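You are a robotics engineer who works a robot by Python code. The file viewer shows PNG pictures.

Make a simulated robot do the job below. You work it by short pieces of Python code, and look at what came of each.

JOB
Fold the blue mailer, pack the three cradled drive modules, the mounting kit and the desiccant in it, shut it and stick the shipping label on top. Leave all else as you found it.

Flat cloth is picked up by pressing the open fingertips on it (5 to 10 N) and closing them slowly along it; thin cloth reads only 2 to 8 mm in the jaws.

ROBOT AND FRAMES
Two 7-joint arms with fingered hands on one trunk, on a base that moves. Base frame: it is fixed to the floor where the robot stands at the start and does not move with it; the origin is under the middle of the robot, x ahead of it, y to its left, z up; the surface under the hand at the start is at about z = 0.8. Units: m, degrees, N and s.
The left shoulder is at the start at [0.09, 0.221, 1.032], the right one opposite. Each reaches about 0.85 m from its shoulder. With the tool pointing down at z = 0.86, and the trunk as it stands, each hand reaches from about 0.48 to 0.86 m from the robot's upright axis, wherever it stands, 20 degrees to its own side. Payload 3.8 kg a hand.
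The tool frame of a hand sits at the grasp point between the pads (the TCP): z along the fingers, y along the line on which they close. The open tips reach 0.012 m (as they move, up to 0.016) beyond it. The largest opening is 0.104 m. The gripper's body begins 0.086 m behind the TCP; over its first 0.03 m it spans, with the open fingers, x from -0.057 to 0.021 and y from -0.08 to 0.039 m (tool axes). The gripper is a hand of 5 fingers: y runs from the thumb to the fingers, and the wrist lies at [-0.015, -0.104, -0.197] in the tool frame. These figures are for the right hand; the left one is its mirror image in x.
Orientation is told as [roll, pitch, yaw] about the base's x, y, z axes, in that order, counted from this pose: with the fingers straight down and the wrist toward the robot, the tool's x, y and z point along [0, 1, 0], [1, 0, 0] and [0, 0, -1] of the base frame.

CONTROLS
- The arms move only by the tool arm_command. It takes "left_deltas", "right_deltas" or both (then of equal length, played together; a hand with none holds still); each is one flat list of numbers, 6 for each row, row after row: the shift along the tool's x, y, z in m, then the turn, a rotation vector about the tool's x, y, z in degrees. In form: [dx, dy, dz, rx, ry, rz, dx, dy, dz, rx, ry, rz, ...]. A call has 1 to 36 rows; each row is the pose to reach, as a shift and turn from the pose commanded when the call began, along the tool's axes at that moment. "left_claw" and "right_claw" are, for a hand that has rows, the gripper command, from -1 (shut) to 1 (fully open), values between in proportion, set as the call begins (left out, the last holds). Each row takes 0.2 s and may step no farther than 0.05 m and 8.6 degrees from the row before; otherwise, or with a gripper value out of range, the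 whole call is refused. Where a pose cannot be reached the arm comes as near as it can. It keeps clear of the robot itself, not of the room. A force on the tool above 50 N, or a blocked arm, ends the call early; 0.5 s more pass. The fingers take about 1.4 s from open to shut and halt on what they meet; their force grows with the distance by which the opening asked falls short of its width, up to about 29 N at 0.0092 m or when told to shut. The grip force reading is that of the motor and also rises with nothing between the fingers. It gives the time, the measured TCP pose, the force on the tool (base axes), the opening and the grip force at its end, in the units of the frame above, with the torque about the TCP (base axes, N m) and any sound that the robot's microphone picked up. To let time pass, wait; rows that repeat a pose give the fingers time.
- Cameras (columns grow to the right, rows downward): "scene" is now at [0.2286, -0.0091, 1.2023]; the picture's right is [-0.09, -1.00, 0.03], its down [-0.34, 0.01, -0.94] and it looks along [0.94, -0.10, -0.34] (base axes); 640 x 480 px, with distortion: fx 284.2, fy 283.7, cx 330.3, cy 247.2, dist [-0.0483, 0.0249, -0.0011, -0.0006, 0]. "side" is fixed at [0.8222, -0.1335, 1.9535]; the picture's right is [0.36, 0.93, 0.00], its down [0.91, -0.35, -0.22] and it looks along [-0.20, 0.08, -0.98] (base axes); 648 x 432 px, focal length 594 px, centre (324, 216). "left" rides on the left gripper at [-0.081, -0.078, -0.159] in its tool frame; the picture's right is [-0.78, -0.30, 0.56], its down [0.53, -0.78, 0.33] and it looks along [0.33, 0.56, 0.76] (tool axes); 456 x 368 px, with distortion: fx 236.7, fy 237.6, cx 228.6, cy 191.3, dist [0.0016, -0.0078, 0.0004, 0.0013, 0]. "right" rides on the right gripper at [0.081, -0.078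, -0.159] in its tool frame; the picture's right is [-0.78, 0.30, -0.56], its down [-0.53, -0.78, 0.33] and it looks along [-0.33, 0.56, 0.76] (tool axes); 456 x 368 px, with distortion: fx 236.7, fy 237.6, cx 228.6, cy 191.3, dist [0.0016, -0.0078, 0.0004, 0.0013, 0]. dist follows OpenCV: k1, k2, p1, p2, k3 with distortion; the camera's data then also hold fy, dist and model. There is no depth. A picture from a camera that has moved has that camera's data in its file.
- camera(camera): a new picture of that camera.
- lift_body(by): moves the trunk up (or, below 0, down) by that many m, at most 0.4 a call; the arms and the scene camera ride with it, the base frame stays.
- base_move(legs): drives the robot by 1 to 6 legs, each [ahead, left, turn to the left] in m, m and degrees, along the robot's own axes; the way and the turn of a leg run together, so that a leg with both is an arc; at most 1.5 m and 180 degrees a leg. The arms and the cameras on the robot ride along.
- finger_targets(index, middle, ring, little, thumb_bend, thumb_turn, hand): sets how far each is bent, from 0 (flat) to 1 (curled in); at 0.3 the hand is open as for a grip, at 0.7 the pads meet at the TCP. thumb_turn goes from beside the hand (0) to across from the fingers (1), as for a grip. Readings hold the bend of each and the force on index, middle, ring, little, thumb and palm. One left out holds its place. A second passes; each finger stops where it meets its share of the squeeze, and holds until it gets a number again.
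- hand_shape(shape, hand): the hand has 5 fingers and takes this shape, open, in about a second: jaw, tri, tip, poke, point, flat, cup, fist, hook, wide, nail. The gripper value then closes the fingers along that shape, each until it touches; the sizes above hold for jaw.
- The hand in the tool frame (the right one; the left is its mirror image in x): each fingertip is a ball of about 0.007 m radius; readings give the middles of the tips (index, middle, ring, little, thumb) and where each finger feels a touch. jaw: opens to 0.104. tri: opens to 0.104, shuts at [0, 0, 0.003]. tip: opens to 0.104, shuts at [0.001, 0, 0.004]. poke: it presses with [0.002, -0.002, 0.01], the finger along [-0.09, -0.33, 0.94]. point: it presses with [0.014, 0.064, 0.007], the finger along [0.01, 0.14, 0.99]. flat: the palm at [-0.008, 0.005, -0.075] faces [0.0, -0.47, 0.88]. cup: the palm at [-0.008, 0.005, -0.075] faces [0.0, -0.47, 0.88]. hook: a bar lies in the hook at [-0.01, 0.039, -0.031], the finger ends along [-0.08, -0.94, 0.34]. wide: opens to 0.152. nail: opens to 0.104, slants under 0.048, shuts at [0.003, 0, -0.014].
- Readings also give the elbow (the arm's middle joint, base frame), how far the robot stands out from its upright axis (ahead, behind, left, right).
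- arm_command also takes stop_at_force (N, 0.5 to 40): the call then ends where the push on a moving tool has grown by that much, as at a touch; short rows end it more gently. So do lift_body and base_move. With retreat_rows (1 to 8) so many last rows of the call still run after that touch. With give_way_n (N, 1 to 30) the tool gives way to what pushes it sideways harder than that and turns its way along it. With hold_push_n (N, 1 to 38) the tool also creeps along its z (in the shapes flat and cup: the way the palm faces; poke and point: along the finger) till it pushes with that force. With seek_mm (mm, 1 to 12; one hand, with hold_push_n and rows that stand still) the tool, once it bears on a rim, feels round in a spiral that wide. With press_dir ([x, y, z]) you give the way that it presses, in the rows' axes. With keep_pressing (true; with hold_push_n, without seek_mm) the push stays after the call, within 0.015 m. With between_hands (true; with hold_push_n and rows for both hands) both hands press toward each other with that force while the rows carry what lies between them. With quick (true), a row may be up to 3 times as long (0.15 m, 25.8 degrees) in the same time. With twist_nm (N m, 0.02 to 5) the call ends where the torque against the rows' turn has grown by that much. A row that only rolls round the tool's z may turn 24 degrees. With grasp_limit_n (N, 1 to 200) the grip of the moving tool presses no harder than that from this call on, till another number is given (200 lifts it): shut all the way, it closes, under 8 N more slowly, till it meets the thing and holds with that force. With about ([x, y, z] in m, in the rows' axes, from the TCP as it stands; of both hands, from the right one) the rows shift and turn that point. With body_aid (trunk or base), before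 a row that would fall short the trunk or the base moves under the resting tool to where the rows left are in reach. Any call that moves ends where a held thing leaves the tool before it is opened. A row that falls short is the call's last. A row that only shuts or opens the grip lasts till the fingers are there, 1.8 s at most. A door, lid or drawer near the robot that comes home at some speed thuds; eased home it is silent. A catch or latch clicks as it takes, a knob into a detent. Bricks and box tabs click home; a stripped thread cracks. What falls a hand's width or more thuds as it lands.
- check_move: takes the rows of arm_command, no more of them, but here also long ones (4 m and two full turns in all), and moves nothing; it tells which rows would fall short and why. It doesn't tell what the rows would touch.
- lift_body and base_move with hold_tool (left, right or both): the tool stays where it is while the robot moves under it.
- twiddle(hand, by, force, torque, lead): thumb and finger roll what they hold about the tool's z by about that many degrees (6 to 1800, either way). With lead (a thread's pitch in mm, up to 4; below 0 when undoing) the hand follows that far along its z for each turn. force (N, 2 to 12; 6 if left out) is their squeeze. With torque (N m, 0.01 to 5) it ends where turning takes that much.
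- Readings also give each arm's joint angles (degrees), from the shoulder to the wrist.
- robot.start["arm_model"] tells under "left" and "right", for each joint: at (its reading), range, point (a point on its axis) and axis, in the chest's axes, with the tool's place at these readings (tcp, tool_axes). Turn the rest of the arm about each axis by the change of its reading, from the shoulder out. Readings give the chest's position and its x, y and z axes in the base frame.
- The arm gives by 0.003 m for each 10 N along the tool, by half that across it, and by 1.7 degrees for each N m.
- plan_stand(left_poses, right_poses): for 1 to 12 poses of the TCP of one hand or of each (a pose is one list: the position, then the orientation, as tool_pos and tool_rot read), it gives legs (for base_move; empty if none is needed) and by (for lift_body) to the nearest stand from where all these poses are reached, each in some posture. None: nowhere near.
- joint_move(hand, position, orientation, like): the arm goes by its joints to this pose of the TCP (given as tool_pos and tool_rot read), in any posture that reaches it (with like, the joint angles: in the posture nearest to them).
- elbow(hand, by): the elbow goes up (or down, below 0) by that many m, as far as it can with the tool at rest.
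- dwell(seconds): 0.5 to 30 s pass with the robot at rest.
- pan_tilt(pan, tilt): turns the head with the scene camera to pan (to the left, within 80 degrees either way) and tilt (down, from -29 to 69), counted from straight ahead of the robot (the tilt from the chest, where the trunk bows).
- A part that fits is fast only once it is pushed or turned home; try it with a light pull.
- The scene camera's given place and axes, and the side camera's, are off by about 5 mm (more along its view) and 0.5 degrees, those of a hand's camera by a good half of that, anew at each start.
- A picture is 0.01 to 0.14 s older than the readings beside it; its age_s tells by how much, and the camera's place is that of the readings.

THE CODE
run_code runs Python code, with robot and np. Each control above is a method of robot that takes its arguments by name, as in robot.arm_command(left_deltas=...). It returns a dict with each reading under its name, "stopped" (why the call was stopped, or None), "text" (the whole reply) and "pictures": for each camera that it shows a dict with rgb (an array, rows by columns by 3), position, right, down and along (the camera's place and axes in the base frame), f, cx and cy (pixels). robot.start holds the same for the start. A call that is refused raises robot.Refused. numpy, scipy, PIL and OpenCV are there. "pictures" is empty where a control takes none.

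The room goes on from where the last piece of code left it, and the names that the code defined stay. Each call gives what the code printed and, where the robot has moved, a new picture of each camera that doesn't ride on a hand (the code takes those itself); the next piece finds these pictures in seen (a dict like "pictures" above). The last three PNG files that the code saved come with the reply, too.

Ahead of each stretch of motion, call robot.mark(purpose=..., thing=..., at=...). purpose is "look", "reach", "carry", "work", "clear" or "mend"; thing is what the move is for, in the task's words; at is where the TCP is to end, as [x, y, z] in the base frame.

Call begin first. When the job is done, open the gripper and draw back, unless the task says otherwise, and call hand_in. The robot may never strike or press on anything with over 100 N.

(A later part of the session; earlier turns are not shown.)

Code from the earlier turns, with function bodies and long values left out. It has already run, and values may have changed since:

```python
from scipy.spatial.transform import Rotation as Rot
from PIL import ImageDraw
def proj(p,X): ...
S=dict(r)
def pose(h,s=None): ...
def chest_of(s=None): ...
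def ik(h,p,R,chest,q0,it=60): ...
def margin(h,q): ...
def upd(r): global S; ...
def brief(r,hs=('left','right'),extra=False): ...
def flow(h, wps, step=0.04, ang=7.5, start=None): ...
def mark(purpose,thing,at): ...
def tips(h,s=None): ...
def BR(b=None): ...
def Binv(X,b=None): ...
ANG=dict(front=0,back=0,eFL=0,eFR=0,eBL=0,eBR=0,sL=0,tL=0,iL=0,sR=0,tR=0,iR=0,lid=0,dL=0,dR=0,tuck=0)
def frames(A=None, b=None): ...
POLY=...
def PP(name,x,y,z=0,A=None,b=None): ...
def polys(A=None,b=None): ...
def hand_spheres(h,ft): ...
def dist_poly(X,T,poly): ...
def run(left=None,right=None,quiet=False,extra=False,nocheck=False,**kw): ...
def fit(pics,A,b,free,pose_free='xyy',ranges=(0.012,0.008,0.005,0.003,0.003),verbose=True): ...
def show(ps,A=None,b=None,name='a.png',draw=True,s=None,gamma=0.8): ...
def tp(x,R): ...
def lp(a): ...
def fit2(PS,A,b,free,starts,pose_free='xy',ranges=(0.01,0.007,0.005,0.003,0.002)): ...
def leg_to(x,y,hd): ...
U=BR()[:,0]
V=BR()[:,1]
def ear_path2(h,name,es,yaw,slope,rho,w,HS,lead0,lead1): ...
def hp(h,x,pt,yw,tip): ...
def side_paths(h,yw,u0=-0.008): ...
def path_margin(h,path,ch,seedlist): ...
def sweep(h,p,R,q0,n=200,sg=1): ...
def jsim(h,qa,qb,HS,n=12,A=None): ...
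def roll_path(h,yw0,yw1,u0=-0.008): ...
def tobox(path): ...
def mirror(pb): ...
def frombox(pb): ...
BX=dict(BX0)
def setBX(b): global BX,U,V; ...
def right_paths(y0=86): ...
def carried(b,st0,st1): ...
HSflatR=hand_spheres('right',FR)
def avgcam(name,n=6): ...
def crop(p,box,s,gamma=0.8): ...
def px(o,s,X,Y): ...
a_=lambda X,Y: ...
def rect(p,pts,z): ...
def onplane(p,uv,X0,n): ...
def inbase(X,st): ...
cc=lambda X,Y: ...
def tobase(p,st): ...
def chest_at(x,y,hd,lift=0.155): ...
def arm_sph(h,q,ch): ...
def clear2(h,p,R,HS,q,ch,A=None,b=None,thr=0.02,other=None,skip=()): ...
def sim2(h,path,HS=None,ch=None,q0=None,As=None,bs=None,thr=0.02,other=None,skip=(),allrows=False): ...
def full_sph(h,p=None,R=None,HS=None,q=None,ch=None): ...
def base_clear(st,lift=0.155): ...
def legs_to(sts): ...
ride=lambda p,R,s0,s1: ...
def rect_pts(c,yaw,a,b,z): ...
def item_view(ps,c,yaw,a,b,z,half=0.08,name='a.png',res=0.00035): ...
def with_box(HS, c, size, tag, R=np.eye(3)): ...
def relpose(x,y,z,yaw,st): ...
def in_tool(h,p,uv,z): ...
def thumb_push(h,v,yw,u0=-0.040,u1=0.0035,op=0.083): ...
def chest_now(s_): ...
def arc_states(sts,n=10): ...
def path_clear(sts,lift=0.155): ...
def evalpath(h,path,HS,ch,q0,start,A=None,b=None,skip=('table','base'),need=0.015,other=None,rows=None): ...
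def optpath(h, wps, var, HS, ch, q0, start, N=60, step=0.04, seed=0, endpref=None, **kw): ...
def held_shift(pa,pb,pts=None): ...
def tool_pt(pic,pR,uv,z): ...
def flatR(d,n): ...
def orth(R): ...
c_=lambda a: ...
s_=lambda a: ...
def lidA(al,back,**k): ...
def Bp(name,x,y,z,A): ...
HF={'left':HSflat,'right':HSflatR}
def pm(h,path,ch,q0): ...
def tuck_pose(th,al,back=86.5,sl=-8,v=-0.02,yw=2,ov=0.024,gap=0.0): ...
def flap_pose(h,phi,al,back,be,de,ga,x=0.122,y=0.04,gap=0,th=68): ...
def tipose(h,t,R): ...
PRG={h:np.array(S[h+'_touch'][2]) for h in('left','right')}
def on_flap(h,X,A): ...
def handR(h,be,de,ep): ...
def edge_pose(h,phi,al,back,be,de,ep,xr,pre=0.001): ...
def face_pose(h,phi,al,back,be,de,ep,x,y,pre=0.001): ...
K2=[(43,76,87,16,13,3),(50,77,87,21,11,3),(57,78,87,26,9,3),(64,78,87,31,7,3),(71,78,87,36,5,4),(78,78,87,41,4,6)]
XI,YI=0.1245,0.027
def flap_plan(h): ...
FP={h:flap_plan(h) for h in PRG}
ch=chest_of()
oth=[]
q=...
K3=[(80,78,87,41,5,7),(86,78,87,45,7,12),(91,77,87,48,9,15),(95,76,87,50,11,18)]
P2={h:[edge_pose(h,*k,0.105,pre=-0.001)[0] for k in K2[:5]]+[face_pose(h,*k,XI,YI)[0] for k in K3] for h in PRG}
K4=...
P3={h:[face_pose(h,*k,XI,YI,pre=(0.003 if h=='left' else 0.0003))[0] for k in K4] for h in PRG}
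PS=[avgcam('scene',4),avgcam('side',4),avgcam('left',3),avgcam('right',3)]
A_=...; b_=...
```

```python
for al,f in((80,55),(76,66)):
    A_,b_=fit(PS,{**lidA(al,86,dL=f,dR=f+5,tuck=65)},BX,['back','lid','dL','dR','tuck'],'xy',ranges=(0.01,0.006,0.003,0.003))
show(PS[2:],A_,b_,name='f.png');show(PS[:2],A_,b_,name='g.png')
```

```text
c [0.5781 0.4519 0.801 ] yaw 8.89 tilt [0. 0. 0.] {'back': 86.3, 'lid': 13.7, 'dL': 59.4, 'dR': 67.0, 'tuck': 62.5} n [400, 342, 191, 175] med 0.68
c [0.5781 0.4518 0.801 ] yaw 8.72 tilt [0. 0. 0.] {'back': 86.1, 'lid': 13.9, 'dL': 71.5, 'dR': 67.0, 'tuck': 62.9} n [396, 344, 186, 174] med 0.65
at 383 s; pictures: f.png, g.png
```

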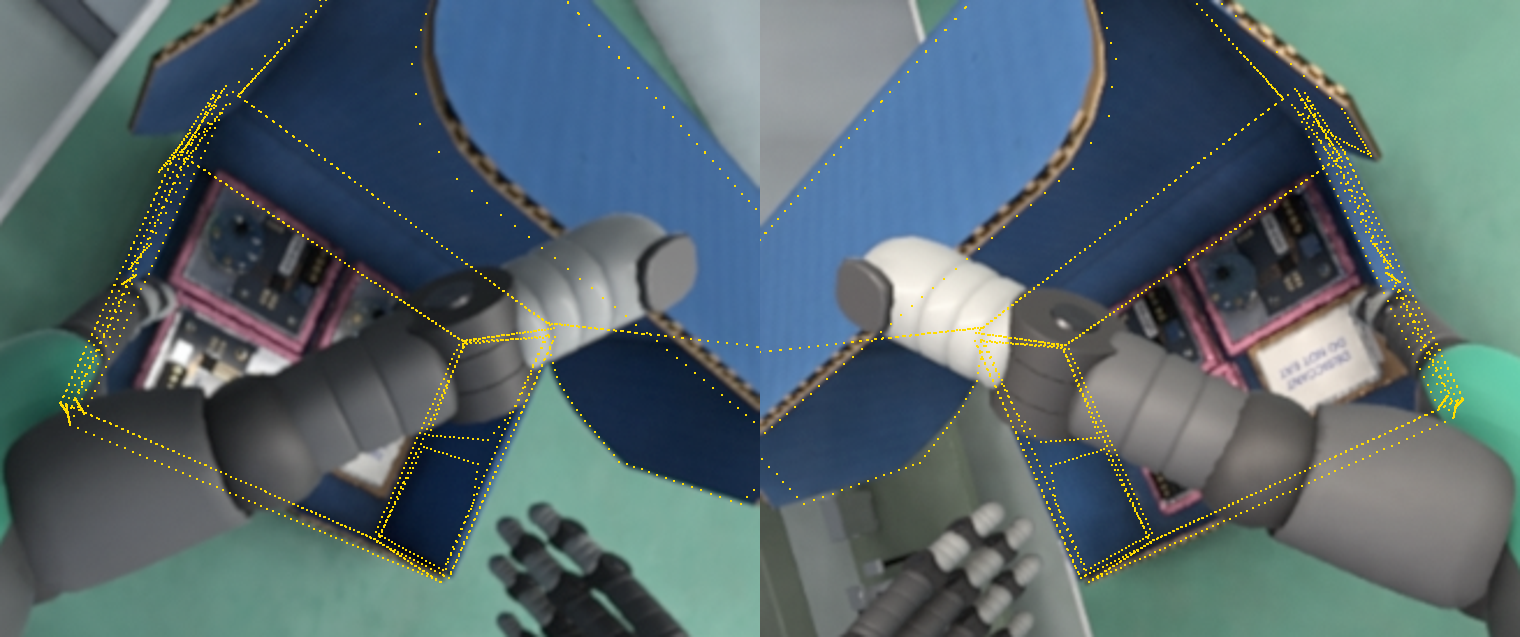

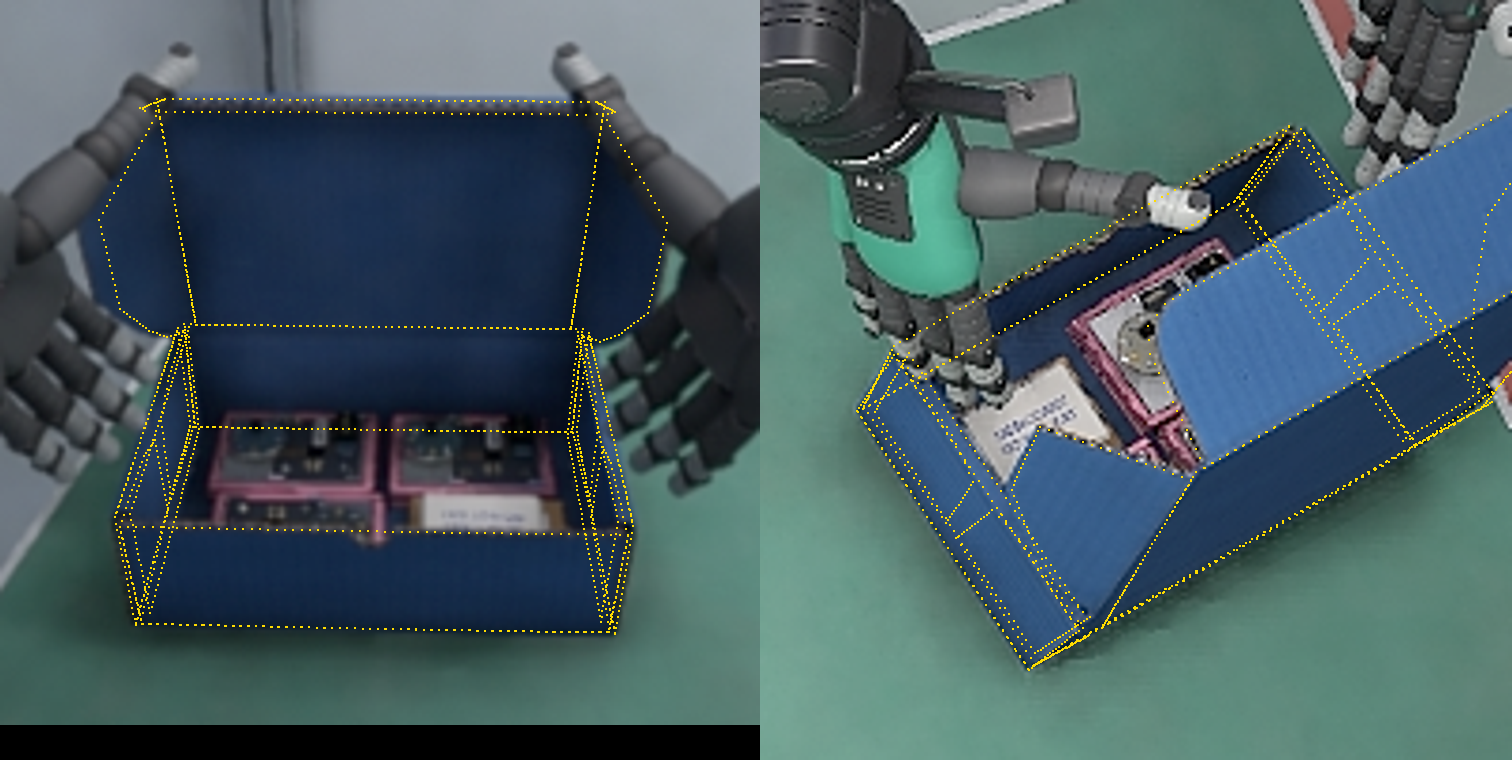

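```python
setBX(b_);ANG.update({'back':86.2,'lid':13.8,'dL':59,'dR':67,'tuck':63})
def hookHS(h,idx=None):
    t=np.array(S[h+'_fingertips']);t[0]=idx if idx is not None else [0.0068*(1 if h=='right' else -1),0.063,0.001];return hand_spheres(h,t),t
def sd_lid(X,A):   # signed-ish distance of points to the lid panel
    return dist_poly(X,frames(A)['lid'],POLY['lid'])
def hook_pose(h,HS,T,phi,al,back,ka,de,ep,xi=0.112,out=0.0,gap=0.0):
    g=1 if h=='left' else -1;A=lidA(al,back,dL=phi,dR=phi);R=handR(h,al-ka,de,ep);F=frames(A);L=F['lid'];Fl=F['dL' if g>0 else 'dR']
    mi=np.isin(HS[2],['index1','index2','index3']);mo=np.isin(HS[2],['middle3','ring3','little3','middle2','ring2','little2'])
    p=PP('lid',xi,0,-0.03,A);p=p+V*g*0.085-R@T[0]
    for it in range(30):
        X=p+HS[0]@R.T;l=(X[mo]-Fl[:3,3])@Fl[:3,:3];ok=l[:,0]>0.0
        c=(-l[ok,2]-HS[1][mo][ok]-0.0015).min() if ok.any() else 0
        p=p-V*g*np.clip(c,-0.01,0.01)*0.7
        X=p+HS[0]@R.T;d=(sd_lid(X[mi],A)-HS[1][mi]).min()-0.0015-gap
        p=p+L[:3,2]*np.clip(d,-0.01,0.01)*0.7
    return (p+V*g*out,R),A
HK_={h:hookHS(h) for h in PRG}
for ka,de,ep in[(25,8,-8),(15,8,-8),(25,4,-12),(10,4,-12)]:
    h='left';(p_,R_),A=hook_pose(h,*HK_[h],94,80,86.2,ka,de,ep)
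    L=frames(A)['lid'];print(ka,de,ep,[on_flap(h,p_+R_@t,A).round(4).tolist() for t in HK_[h][1][:4]])
    q,e=ik(h,p_,R_,chest_of(),S[h+'_joint angles']);print('   ',margin(h,q).round(),{k:(v[0],round(v[1],4)) for k,v in clear2(h,p_,R_,HK_[h][0],q,chest_of(),A,None,0.015).items()})
```

```text
25 8 -8 [[0.112, -0.0178, 0.0262], [0.0762, -0.0109, -0.009], [0.077, 0.0122, -0.0085], [0.0897, 0.0421, -0.0122]]
    [ 93.  41. 117.  60. 111.  34.  57.] {'lid': (np.str_('index2'), np.float64(0.0015)), 'tuck': (np.str_('thumb1'), np.float64(0.0118)), 'dL': (np.str_('ring3'), np.float64(0.0005))}
15 8 -8 [[0.112, -0.0155, 0.0266], [0.0784, -0.0026, -0.009], [0.0831, 0.02, -0.0085], [0.1008, 0.0473, -0.0121]]
    [ 84.  36. 115.  45. 107.  28.  58.] {'lid': (np.str_('middle3'), np.float64(0.0014)), 'tuck': (np.str_('palm'), np.float64(0.011)), 'dL': (np.str_('ring3'), np.float64(0.0005))}
25 4 -12 [[0.112, -0.0202, 0.0244], [0.0775, -0.0099, -0.0112], [0.0783, 0.013, -0.0085], [0.0912, 0.0431, -0.009]]
    [ 92.  40. 115.  61. 116.  34.  50.] {'lid': (np.str_('index2'), np.float64(0.0015)), 'tuck': (np.str_('palm'), np.float64(0.0058)), 'dL': (np.str_('ring3'), np.float64(0.0005))}
10 4 -12 [[0.112, -0.0164, 0.025], [0.082, 0.0024, -0.0112], [0.0886, 0.0243, -0.0085], [0.1089, 0.05, -0.0087]]
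    [ 78.  33. 113.  36. 110.  25.  53.] {'lid': (np.str_('index2'), np.float64(0.0015)), 'tuck': (np.str_('palm'), np.float64(0.003)), 'dL': (np.str_('ring3'), np.float64(0.0005))}
at 383 s; pictures: none, as the robot has not moved
```

```python
mark('mend','lid of the mailer',pose('right')[0])
for h in('left','right'):
    r=upd(robot.finger_targets(index=0.29,little=0.1,hand=h))
brief(r,extra=True)
```

```text
t 385.9 stopped: None
  left [0.4727, 0.5019, 0.9794] [-46.2, 45.7, 39.7] F [0.6, -0.5, -0.2] T [-0.01, 0.03, 0.01] op 0.1412 g 0.0 ff [0.0, 0.1, 0.0, 0.0, 0.1, 0.0] q [62.1, 31.1, -28.6, 98.3, 67.3, -93.3, 101.9]
    bend [0.28, 0.0, 0.0, 0.09, 0.34, 0.07] tips [[-0.0074, 0.0615, 0.0025], [0.0112, 0.106, -0.0188], [0.032, 0.0975, -0.0241], [0.0505, 0.0709, -0.0305], [-0.1079, -0.0323, -0.0732]]
  right [0.4891, 0.3726, 0.9822] [46.6, 45.6, -23.1] F [0.1, 0.2, -0.4] T [-0.01, -0.03, 0.03] op 0.145 g 0.1 ff [0.0, 0.1, 0.0, 0.1, 0.0, 0.0] q [78.5, 45.3, -54.8, 102.7, 79.8, -75.6, 115.5]
    bend [0.21, 0.0, 0.0, 0.09, 0.34, 0.06] tips [[0.0066, 0.0726, -0.0032], [-0.0102, 0.1058, -0.0188], [-0.0331, 0.0974, -0.0234], [-0.0497, 0.07, -0.0301], [0.1075, -0.0321, -0.0736]]
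at 386 s; pictures: scene, side
```

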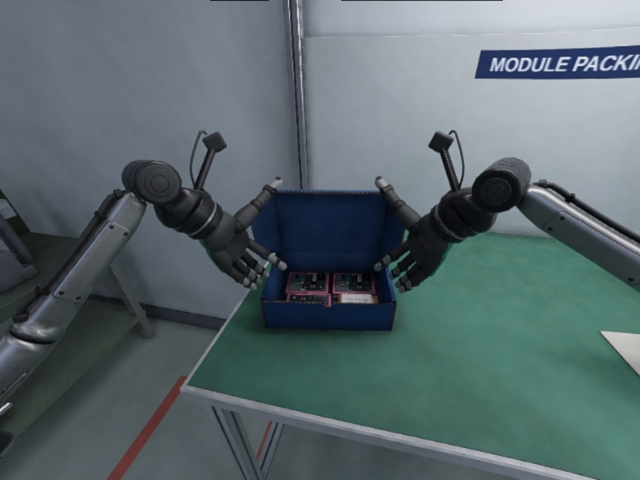

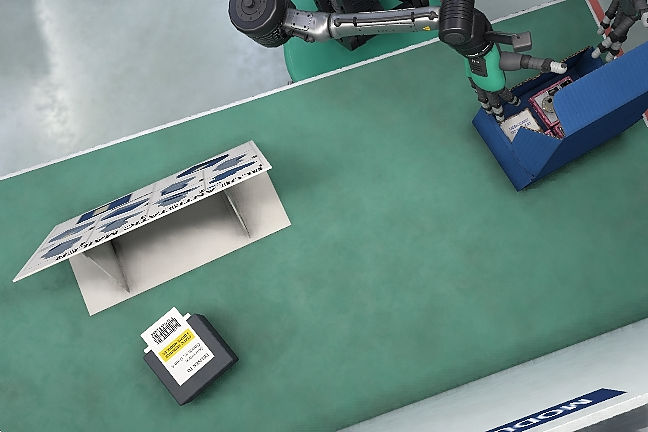

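```python
TL=np.array(S['left_fingertips']);TR=TL*[-1,1,1]
HK_={'left':(hand_spheres('left',TL),TL),'right':(hand_spheres('right',TR),TR)};HKS={h:HK_[h][0] for h in HK_}
DK=[(94,80,86.2,24,11,-3),(94,74,86.5,23,11,-3),(94,68,87,22,11,-3),(94,62,87,20,11,-3),(94,56,87.5,18,11,-3),(94,50,88,16,11,-3),(93,44,88,13,11,-2),(92,38,88,9,12,2),(90,32,88,4,14,8)]
def approach(h):
    g=1 if h=='left' else -1;p0=pose(h);(pi,Ri),A=hook_pose(h,*HK_[h],*DK[0],gap=0.012)
    return flow(h,[(p0[0]+g*0.06*V+0.015*U+[0,0,0.015],p0[1]),(pi+g*0.085*V-0.035*U-[0,0,0.008],Ri),(pi+g*0.06*V,Ri),(pi+g*0.03*V,Ri)],step=0.03)
AP={h:approach(h) for h in HK_}
for h in HK_:
    q,_=sim2(h,AP[h],HKS[h],thr=0.012);print(len(AP[h]))
    pp=[hook_pose(h,*HK_[h],*k,xi=0.118) for k in DK]
    q,_=sim2(h,[x[0] for x in pp],HKS[h],q0=q,As=[x[1] for x in pp],thr=0.012,allrows=True);print(q.round())
    for (p_,R_),A in pp[::2]: print([on_flap(h,p_+R_@t,A).round(3).tolist() for t in HK_[h][1][:4]],Binv(p_+R_@HK_[h][1][3]))
```

```text
l 8 [0.624 0.56  1.04 ] e0 j6:34 el [0.2  0.69 1.03] little3-dL:9
9
l 0 [0.616 0.527 1.043] e0 j6:33 el [0.2  0.68 1.02] index2-lid:1 little3-dL:0
l 1 [0.599 0.524 1.039] e0 j6:36 el [0.18 0.69 0.99] index2-lid:1 little3-dL:0
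l 2 [0.583 0.522 1.033] e0 j6:40 el [0.16 0.71 0.97] index2-lid:1 little3-dL:0
l 3 [0.568 0.52  1.026] e0 j6:44 el [0.14 0.71 0.95] index2-lid:1 little3-dL:0
l 4 [0.554 0.517 1.017] e0 j4:44 el [0.12 0.72 0.94] index2-lid:1 little3-dL:0
l 5 [0.54  0.515 1.008] e0 j4:39 el [0.1  0.73 0.92] index2-lid:1 little3-dL:0
l 6 [0.528 0.513 0.996] e0 j4:35 el [0.08 0.73 0.91] index2-lid:1 little3-dL:0
l 7 [0.516 0.509 0.983] e0 j4:33 el [0.07 0.74 0.91] middle3-lid:1 little3-dL:1
l 8 [0.504 0.51  0.968] e0 j4:33 el [0.06 0.75 0.91] middle3-lid:1 middle3-dL:0
[ 42.  39. -26. 111.  51. -53.  99.]
[[0.118, -0.015, 0.026], [0.081, -0.011, -0.011], [0.082, 0.012, -0.013], [0.099, 0.04, -0.008]] [0.0325 0.1232 0.1699]
[[0.118, -0.014, 0.026], [0.081, -0.009, -0.011], [0.083, 0.014, -0.013], [0.101, 0.041, -0.008]] [0.0121 0.1231 0.1576]
[[0.118, -0.013, 0.026], [0.082, -0.006, -0.011], [0.085, 0.017, -0.013], [0.105, 0.043, -0.008]] [-0.007   0.123   0.1424]
[[0.118, -0.012, 0.026], [0.083, -0.002, -0.011], [0.088, 0.021, -0.013], [0.11, 0.045, -0.008]] [-0.0237  0.1236  0.1236]
[[0.118, -0.009, 0.03], [0.083, 0.0, -0.008], [0.091, 0.022, -0.013], [0.116, 0.043, -0.012]] [-0.0343  0.1293  0.1041]
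r 3 [0.561 0.307 1.014] e0 j6:41 el [ 0.26 -0.04  1.04] index3-dR:11
r 8 [0.655 0.363 1.04 ] e0 j6:45 el [0.3  0.04 1.06] 
9
r 0 [0.636 0.391 1.043] e0 j6:45 el [0.31 0.05 1.06] index2-lid:1 little3-dR:0
r 1 [0.62  0.389 1.039] e0 j7:48 el [0.3  0.02 1.05] index2-lid:1 little3-dR:0
r 2 [0.604 0.386 1.033] e0 j7:45 el [ 0.28 -0.    1.03] index2-lid:1 little3-dR:0
r 3 [0.589 0.384 1.026] e0 j7:42 el [ 0.27 -0.02  1.03] index2-lid:1 little3-dR:0
r 4 [0.574 0.382 1.017] e0 j7:38 el [ 0.26 -0.03  1.02] index2-lid:1 little3-dR:0
r 5 [0.561 0.38  1.008] e0 j7:35 el [ 0.25 -0.04  1.01] index2-lid:1 little3-dR:0
r 6 [0.548 0.378 0.996] e0 j4:32 el [ 0.24 -0.05  1.  ] index2-lid:1 little3-dR:0
r 7 [0.536 0.378 0.983] e0 j4:30 el [ 0.23 -0.06  1.  ] middle3-lid:1 little3-dR:1
r 8 [0.524 0.374 0.968] e0 j4:30 el [ 0.23 -0.07  1.01] middle3-lid:1 middle3-dR:0
[ 66.  55. -59. 114.  45. -39. 129.]
[[0.118, -0.015, 0.026], [0.081, -0.011, -0.011], [0.082, 0.012, -0.013], [0.099, 0.04, -0.008]] [ 0.0325 -0.1232  0.1699]
[[0.118, -0.014, 0.026], [0.081, -0.009, -0.011], [0.083, 0.014, -0.013], [0.101, 0.041, -0.008]] [ 0.0121 -0.1231  0.1576]
[[0.118, -0.013, 0.026], [0.082, -0.006, -0.011], [0.085, 0.017, -0.013], [0.105, 0.043, -0.008]] [-0.007  -0.123   0.1424]
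[[0.118, -0.012, 0.026], [0.083, -0.002, -0.011], [0.088, 0.021, -0.013], [0.11, 0.045, -0.008]] [-0.0237 -0.1236  0.1236]
[[0.118, -0.01, 0.03], [0.083, 0.0, -0.008], [0.091, 0.022, -0.013], [0.116, 0.043, -0.012]] [-0.0343 -0.1293  0.1041]
at 386 s; pictures: none, as the robot has not moved
```

```python
def approach(h):
    g=1 if h=='left' else -1;p0=pose(h);(pi,Ri),A=hook_pose(h,*HK_[h],*DK[0],xi=0.118,gap=0.010)
    a=flow(h,[(p0[0]+g*0.062*V+0.012*U+[0,0,0.015],p0[1]),(pi+g*0.09*V-0.035*U-[0,0,0.008],Ri),(pi+g*0.06*V,Ri),(pi+g*0.03*V,Ri)],step=0.032)
    return a+[(pi+g*0.018*V-0.001*U,Ri),(pi+g*0.008*V-0.003*U,Ri),hook_pose(h,*HK_[h],*DK[0],xi=0.118,gap=0.004,out=-0.001)[0]]
AP={h:approach(h) for h in HK_};print([len(AP[h]) for h in AP])
mark('mend','lid of the mailer',AP['right'][-1][0])
r=run(left=AP['left'],right=AP['right'])
def report(guess,free=('back','lid','dL','dR','tuck')):
    global PS,A_,b_
    for h in('left','right'):print(S[h+'_finger forces'],[t if f>0.3 else None for t,f in zip(S[h+'_touch'],S[h+'_finger forces'])],(BR().T@S[h+'_contact_force']).round(1))
    PS=[avgcam('scene',4),avgcam('side',4),avgcam('left',3),avgcam('right',3)]
    for gs in guess: A_,b_=fit(PS,gs,BX,list(free),'xy',ranges=(0.01,0.006,0.003,0.003))
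    show(PS[2:],A_,b_,name='f.png');show(PS[:2],A_,b_,name='g.png')
report([lidA(79,86,dL=93,dR=95)])
```

```text
[12, 12]
t 388.8 stopped: None
  > left joints allow a turn about the tool's z of: [140.0, -40.0]
  > right joints allow a turn about the tool's z of: [40.0, -70.0]
  left [0.6183, 0.5284, 1.0432] [-59.4, 50.3, 49.6] F [0.8, 2.4, -0.1] T [0.23, -0.05, -0.09] op 0.1412 g 1.3 ff [0.0, 0.1, 0.0, 2.7, 0.1, 0.0] q [78.9, 17.4, -28.6, 66.4, 57.0, -82.6, 107.3]
  right [0.6416, 0.3931, 1.0442] [59.4, 50.2, -32.0] F [0.7, -2.7, 0.9] T [-0.22, 0.0, 0.06] op 0.1415 g 1.9 ff [0.0, 0.1, 0.0, 2.7, 0.1, 0.1] q [89.1, 29.0, -55.0, 70.2, 74.6, -69.4, 119.3]
[0.0, 0.1, 0.0, 2.7, 0.1, 0.0] [None, None, None, [0.0575, 0.0679, -0.0264], None] [ 1.2  2.3 -0.1]
[0.0, 0.1, 0.0, 2.7, 0.1, 0.1] [None, None, None, [-0.0566, 0.0688, -0.0258], None] [ 0.3 -2.8  0.9]
c [0.5767 0.452  0.801 ] yaw 8.91 tilt [0. 0. 0.] {'back': 85.6, 'lid': 16.9, 'dL': 91.7, 'dR': 93.7, 'tuck': 55.7} n [528, 238, 95, 54] med 0.69
at 390 s; pictures: scene, side, f.png, g.png
```

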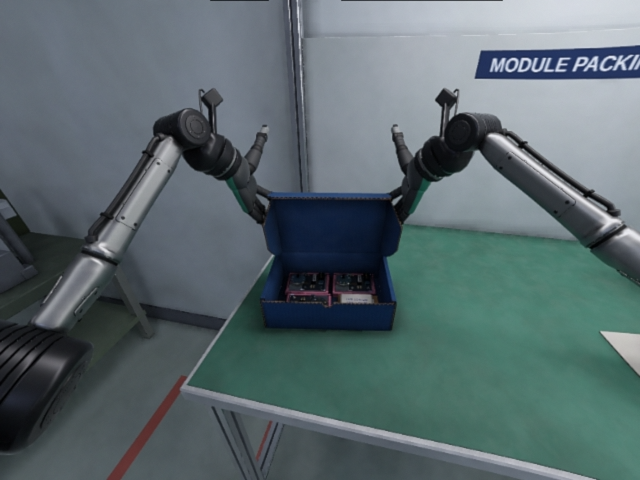

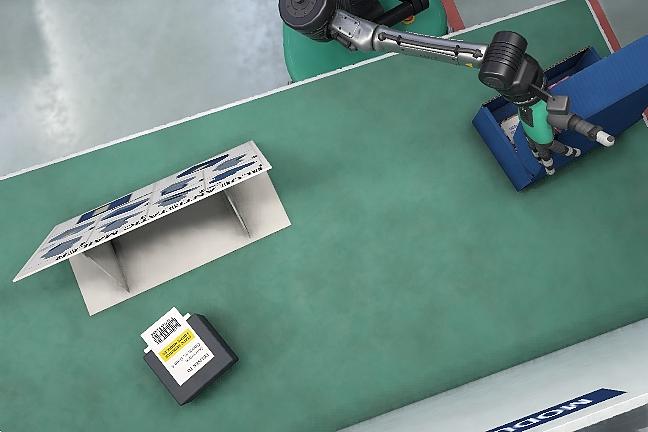

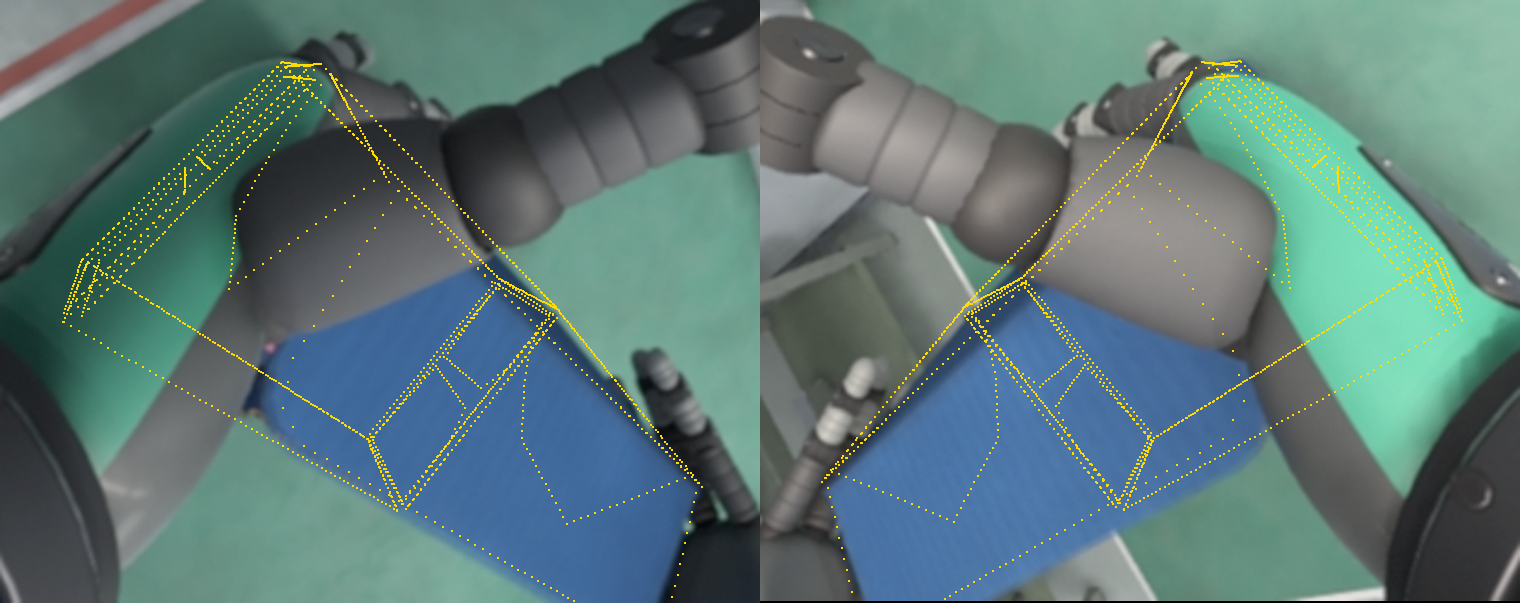

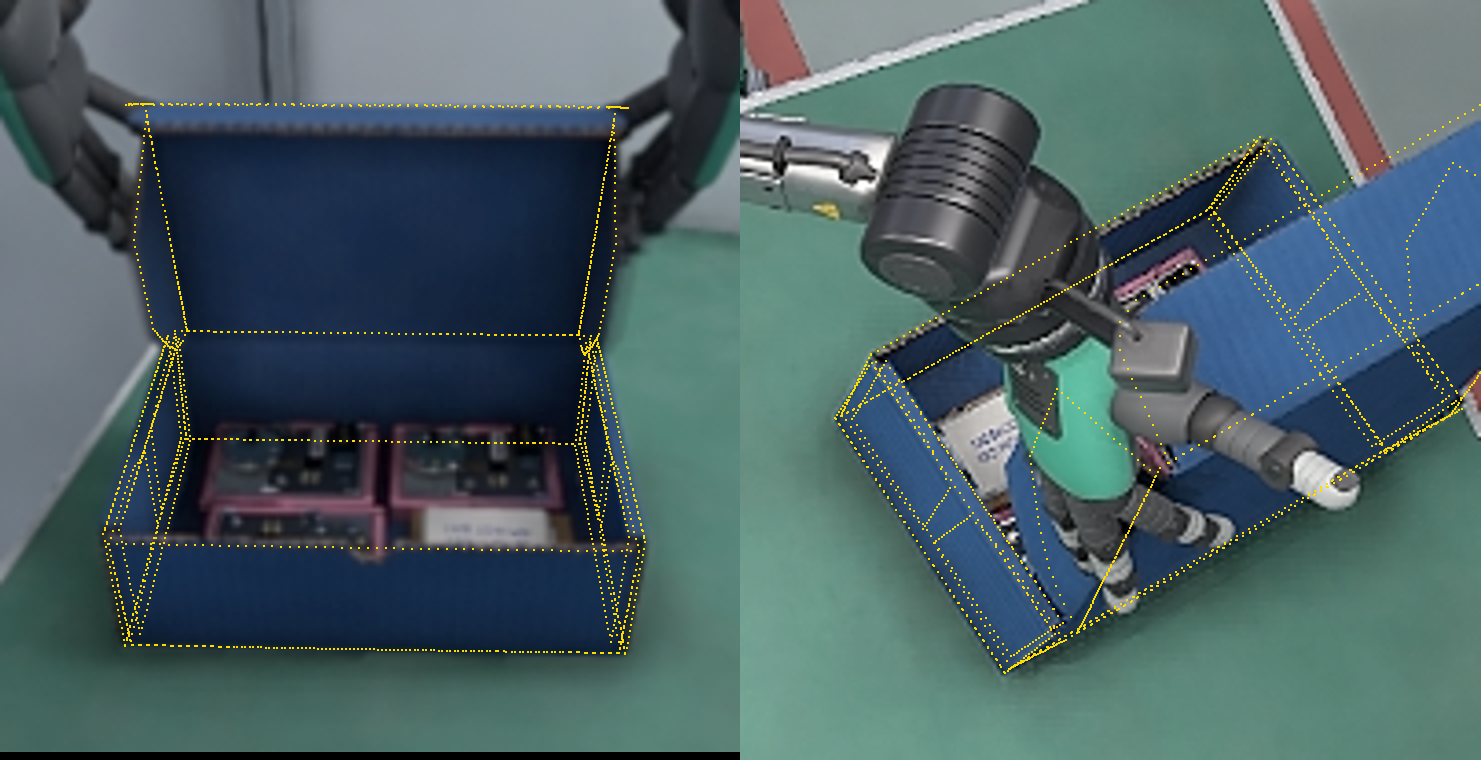

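```python
for f in(80,86):
    A_,b_=fit(PS[:2],lidA(78,86,dL=f+3,dR=f,tuck=64),BX,['back','lid','dL','dR','tuck'],'xy',ranges=(0.008,0.005,0.003,0.003))
show(PS[:2],A_,b_,name='g.png')
for h in PRG: print(h,[on_flap(h,t,A_).round(4).tolist() for t in tips(h)[:4]],[Binv(t,b_).round(4).tolist() for t in tips(h)[:4]])
```

```text
c [0.5773 0.452  0.801 ] yaw 8.75 tilt [0. 0. 0.] {'back': 85.7, 'lid': 17.2, 'dL': 91.4, 'dR': 81.7, 'tuck': 65.5} n [510, 212] med 0.51
c [0.5773 0.452  0.801 ] yaw 8.73 tilt [0. 0. 0.] {'back': 85.8, 'lid': 17.1, 'dL': 91.6, 'dR': 93.8, 'tuck': 65.3} n [514, 203] med 0.49
left [[0.1163, -0.0239, 0.0248], [0.0797, -0.0168, -0.0124], [0.0817, 0.0062, -0.0133], [0.0983, 0.0388, -0.007]] [[0.0887, 0.0931, 0.1981], [0.089, 0.1301, 0.1606], [0.0661, 0.1303, 0.1574], [0.0307, 0.1231, 0.1664]]
right [[0.1161, -0.0239, 0.0281], [0.0802, -0.0203, -0.0113], [0.0815, 0.0038, -0.0109], [0.0991, 0.0353, -0.007]] [[0.0898, -0.0914, 0.1982], [0.0918, -0.1305, 0.1619], [0.0681, -0.1284, 0.1578], [0.0337, -0.1225, 0.1679]]
at 390 s; pictures: g.png
```

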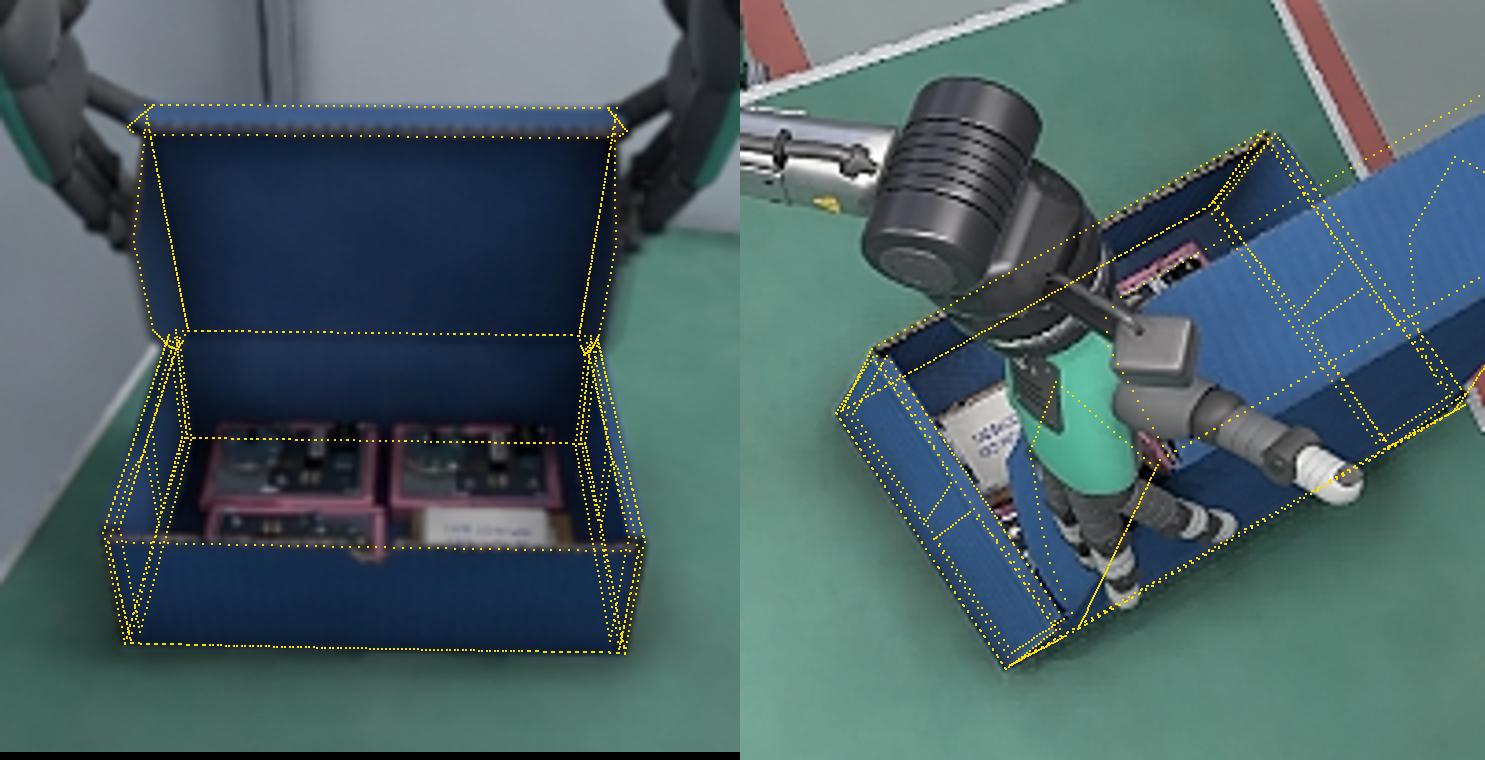

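```python
print(S['left_fingertips'],S['right_fingertips'],S['left_bend'],S['right_bend'])
def draw_poly(p,box,s,items):
    I=crop(p,box,s,gamma=0.6);D=ImageDraw.Draw(I)
    for X,col in items:
        uv=(proj(p,np.array(X))+0.5-np.array(box[:2]))*s
        for a in uv:D.ellipse([a[0]-2.5,a[1]-2.5,a[0]+2.5,a[1]+2.5],fill=col)
    return I
it=[]
for f,col in((80,(255,0,0)),(90,(255,255,0)),(100,(0,255,0))):
    P_=polys(lidA(79,86,dL=f,dR=f,tuck=64),b_);it+=[(P_['dL'],col),(P_['dR'],col)]
it+=[(P_['lid'],(255,255,255)),(P_['tuck'],(255,255,255))]
for h in PRG: it.append((tips(h)[:4],(255,0,255)))
draw_poly(PS[0],(245,180,420,280),8,it).save('f.png');draw_poly(PS[1],(485,95,605,200),9,it).save('g.png')
```

```text
[[-0.0074, 0.0615, 0.0025], [0.0112, 0.106, -0.0188], [0.032, 0.0975, -0.0241], [0.0569, 0.0705, -0.0299], [-0.1079, -0.0323, -0.0732]] [[0.0056, 0.0614, 0.0028], [-0.011, 0.1066, -0.0203], [-0.0331, 0.0974, -0.0234], [-0.0564, 0.0705, -0.0304], [0.1075, -0.0321, -0.0736]] [0.28, 0.0, 0.0, 0.08, 0.34, 0.07] [0.29, 0.0, 0.0, 0.07, 0.34, 0.06]
at 390 s; pictures: f.png, g.png
```

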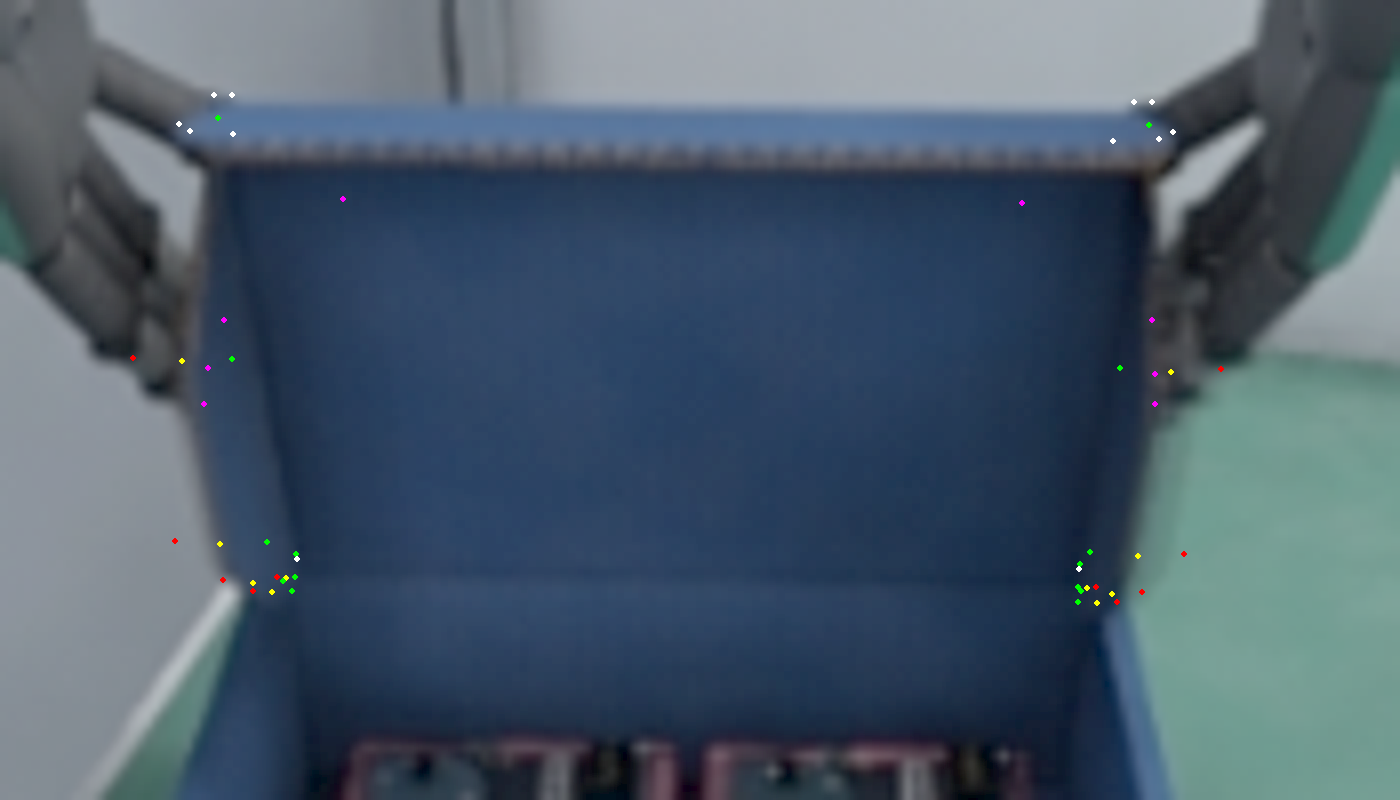

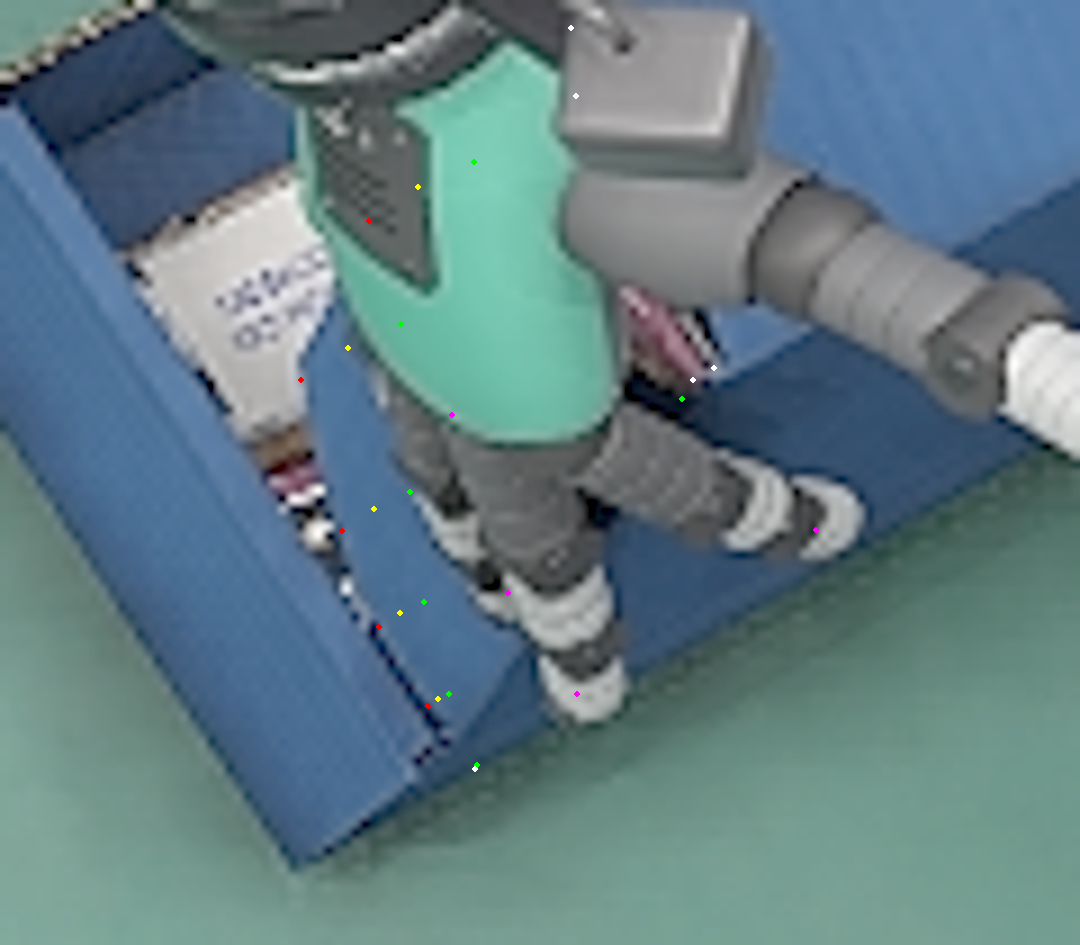

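```python
PS=[avgcam('scene',4),avgcam('side',4)]
it=[]
for f,col in((80,(255,0,0)),(90,(255,255,0)),(100,(0,255,0))):
    P_=polys(lidA(77,86,dL=f,dR=f,tuck=64),b_);it+=[(P_['dL'],col),(P_['dR'],col)]
it+=[(P_['lid'],(255,255,255)),(P_['tuck'],(255,255,255)),(P_['tR'],(0,255,255)),(P_['tL'],(0,255,255)),(P_['base'],(255,128,0))]
for h in PRG: it.append((tips(h)[:4],(255,0,255)))
draw_poly(PS[0],(245,180,420,340),7,it).save('f.png');draw_poly(PS[1],(465,35,648,200),7,it).save('g.png')
```

```text
at 391 s; pictures: f.png, g.png
```

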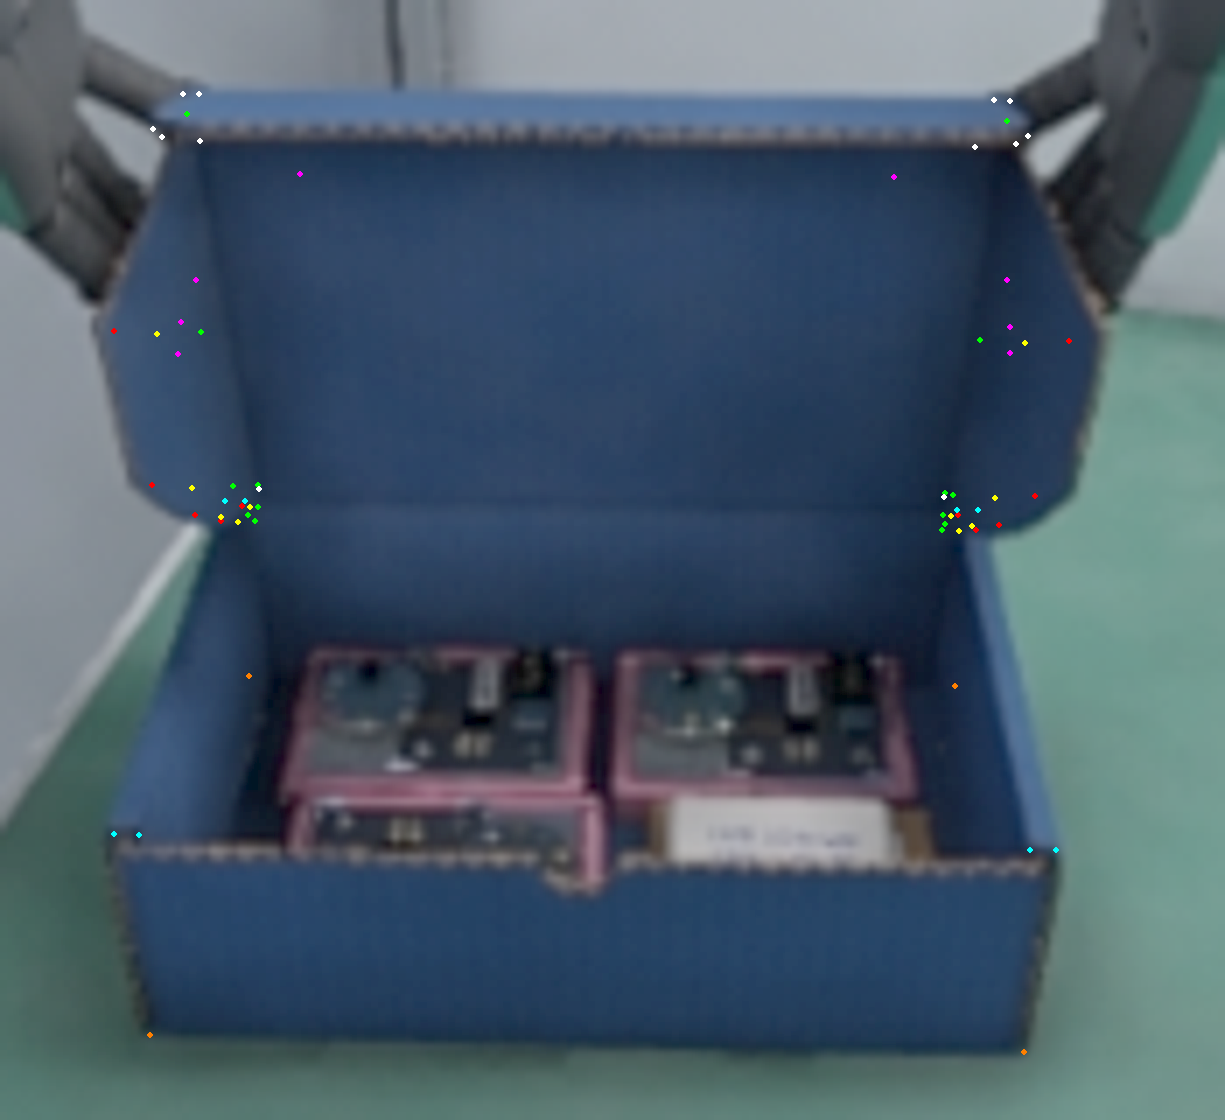

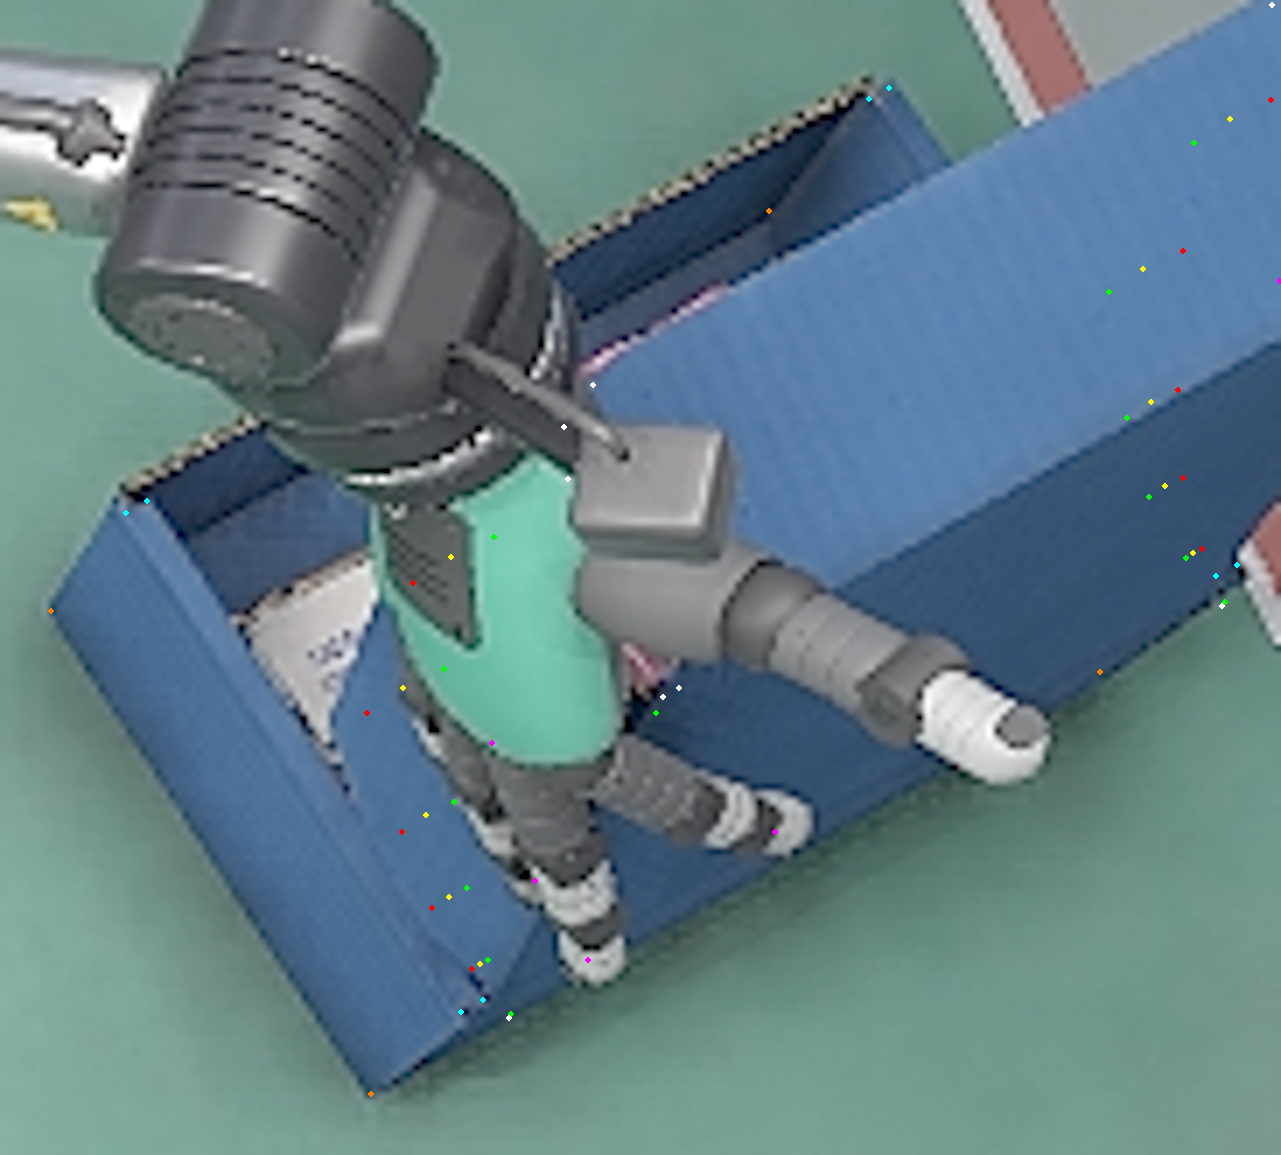

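```python
r=robot.camera(camera='scene');print(list(r.keys()))
r=upd(robot.dwell(seconds=0.5));brief(r,extra=True);print(S['left_touch'],S['right_touch'])
for h in PRG: print([Binv(t,b_).round(4).tolist() for t in tips(h)[:4]])
```

```text
['stopped', 'text', 'taken', 'pictures']
t 391.4 stopped: None
  left [0.6184, 0.528, 1.0433] [-59.5, 50.3, 49.3] F [-0.6, 0.6, 0.3] T [0.08, -0.02, -0.01] op 0.1412 g 0.7 ff [0.0, 0.1, 0.1, 0.7, 0.1, 0.0] q [78.9, 17.4, -28.6, 66.3, 57.1, -82.5, 107.3]
    bend [0.28, 0.0, 0.0, 0.0, 0.34, 0.07] tips [[-0.0055, 0.0607, 0.0019], [0.0112, 0.106, -0.0188], [0.032, 0.0975, -0.0241], [0.0502, 0.0769, -0.0374], [-0.1079, -0.0323, -0.0732]]
  right [0.6408, 0.3944, 1.0434] [59.8, 50.4, -31.5] F [0.7, -0.4, 0.0] T [-0.02, 0.02, -0.01] op 0.1415 g 0.2 ff [0.0, 0.0, 0.0, 0.2, 0.0, 0.0] q [88.9, 29.0, -54.8, 70.2, 74.7, -69.2, 119.3]
    bend [0.29, 0.0, 0.0, 0.0, 0.34, 0.06] tips [[0.0056, 0.0614, 0.0028], [-0.011, 0.1066, -0.0203], [-0.0331, 0.0974, -0.0234], [-0.0468, 0.0776, -0.0402], [0.1075, -0.0321, -0.0736]]
[None, None, None, [0.0521, 0.0739, -0.0325], None] [None, None, None, [-0.049, 0.0755, -0.0356], None]
[[0.0867, 0.0926, 0.198], [0.0893, 0.1295, 0.1607], [0.0664, 0.1298, 0.1575], [0.0377, 0.1325, 0.1676]]
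[[0.0893, -0.0896, 0.1973], [0.0914, -0.1285, 0.1607], [0.0677, -0.1265, 0.1566], [0.0422, -0.133, 0.1697]]
at 392 s; pictures: scene, side
```

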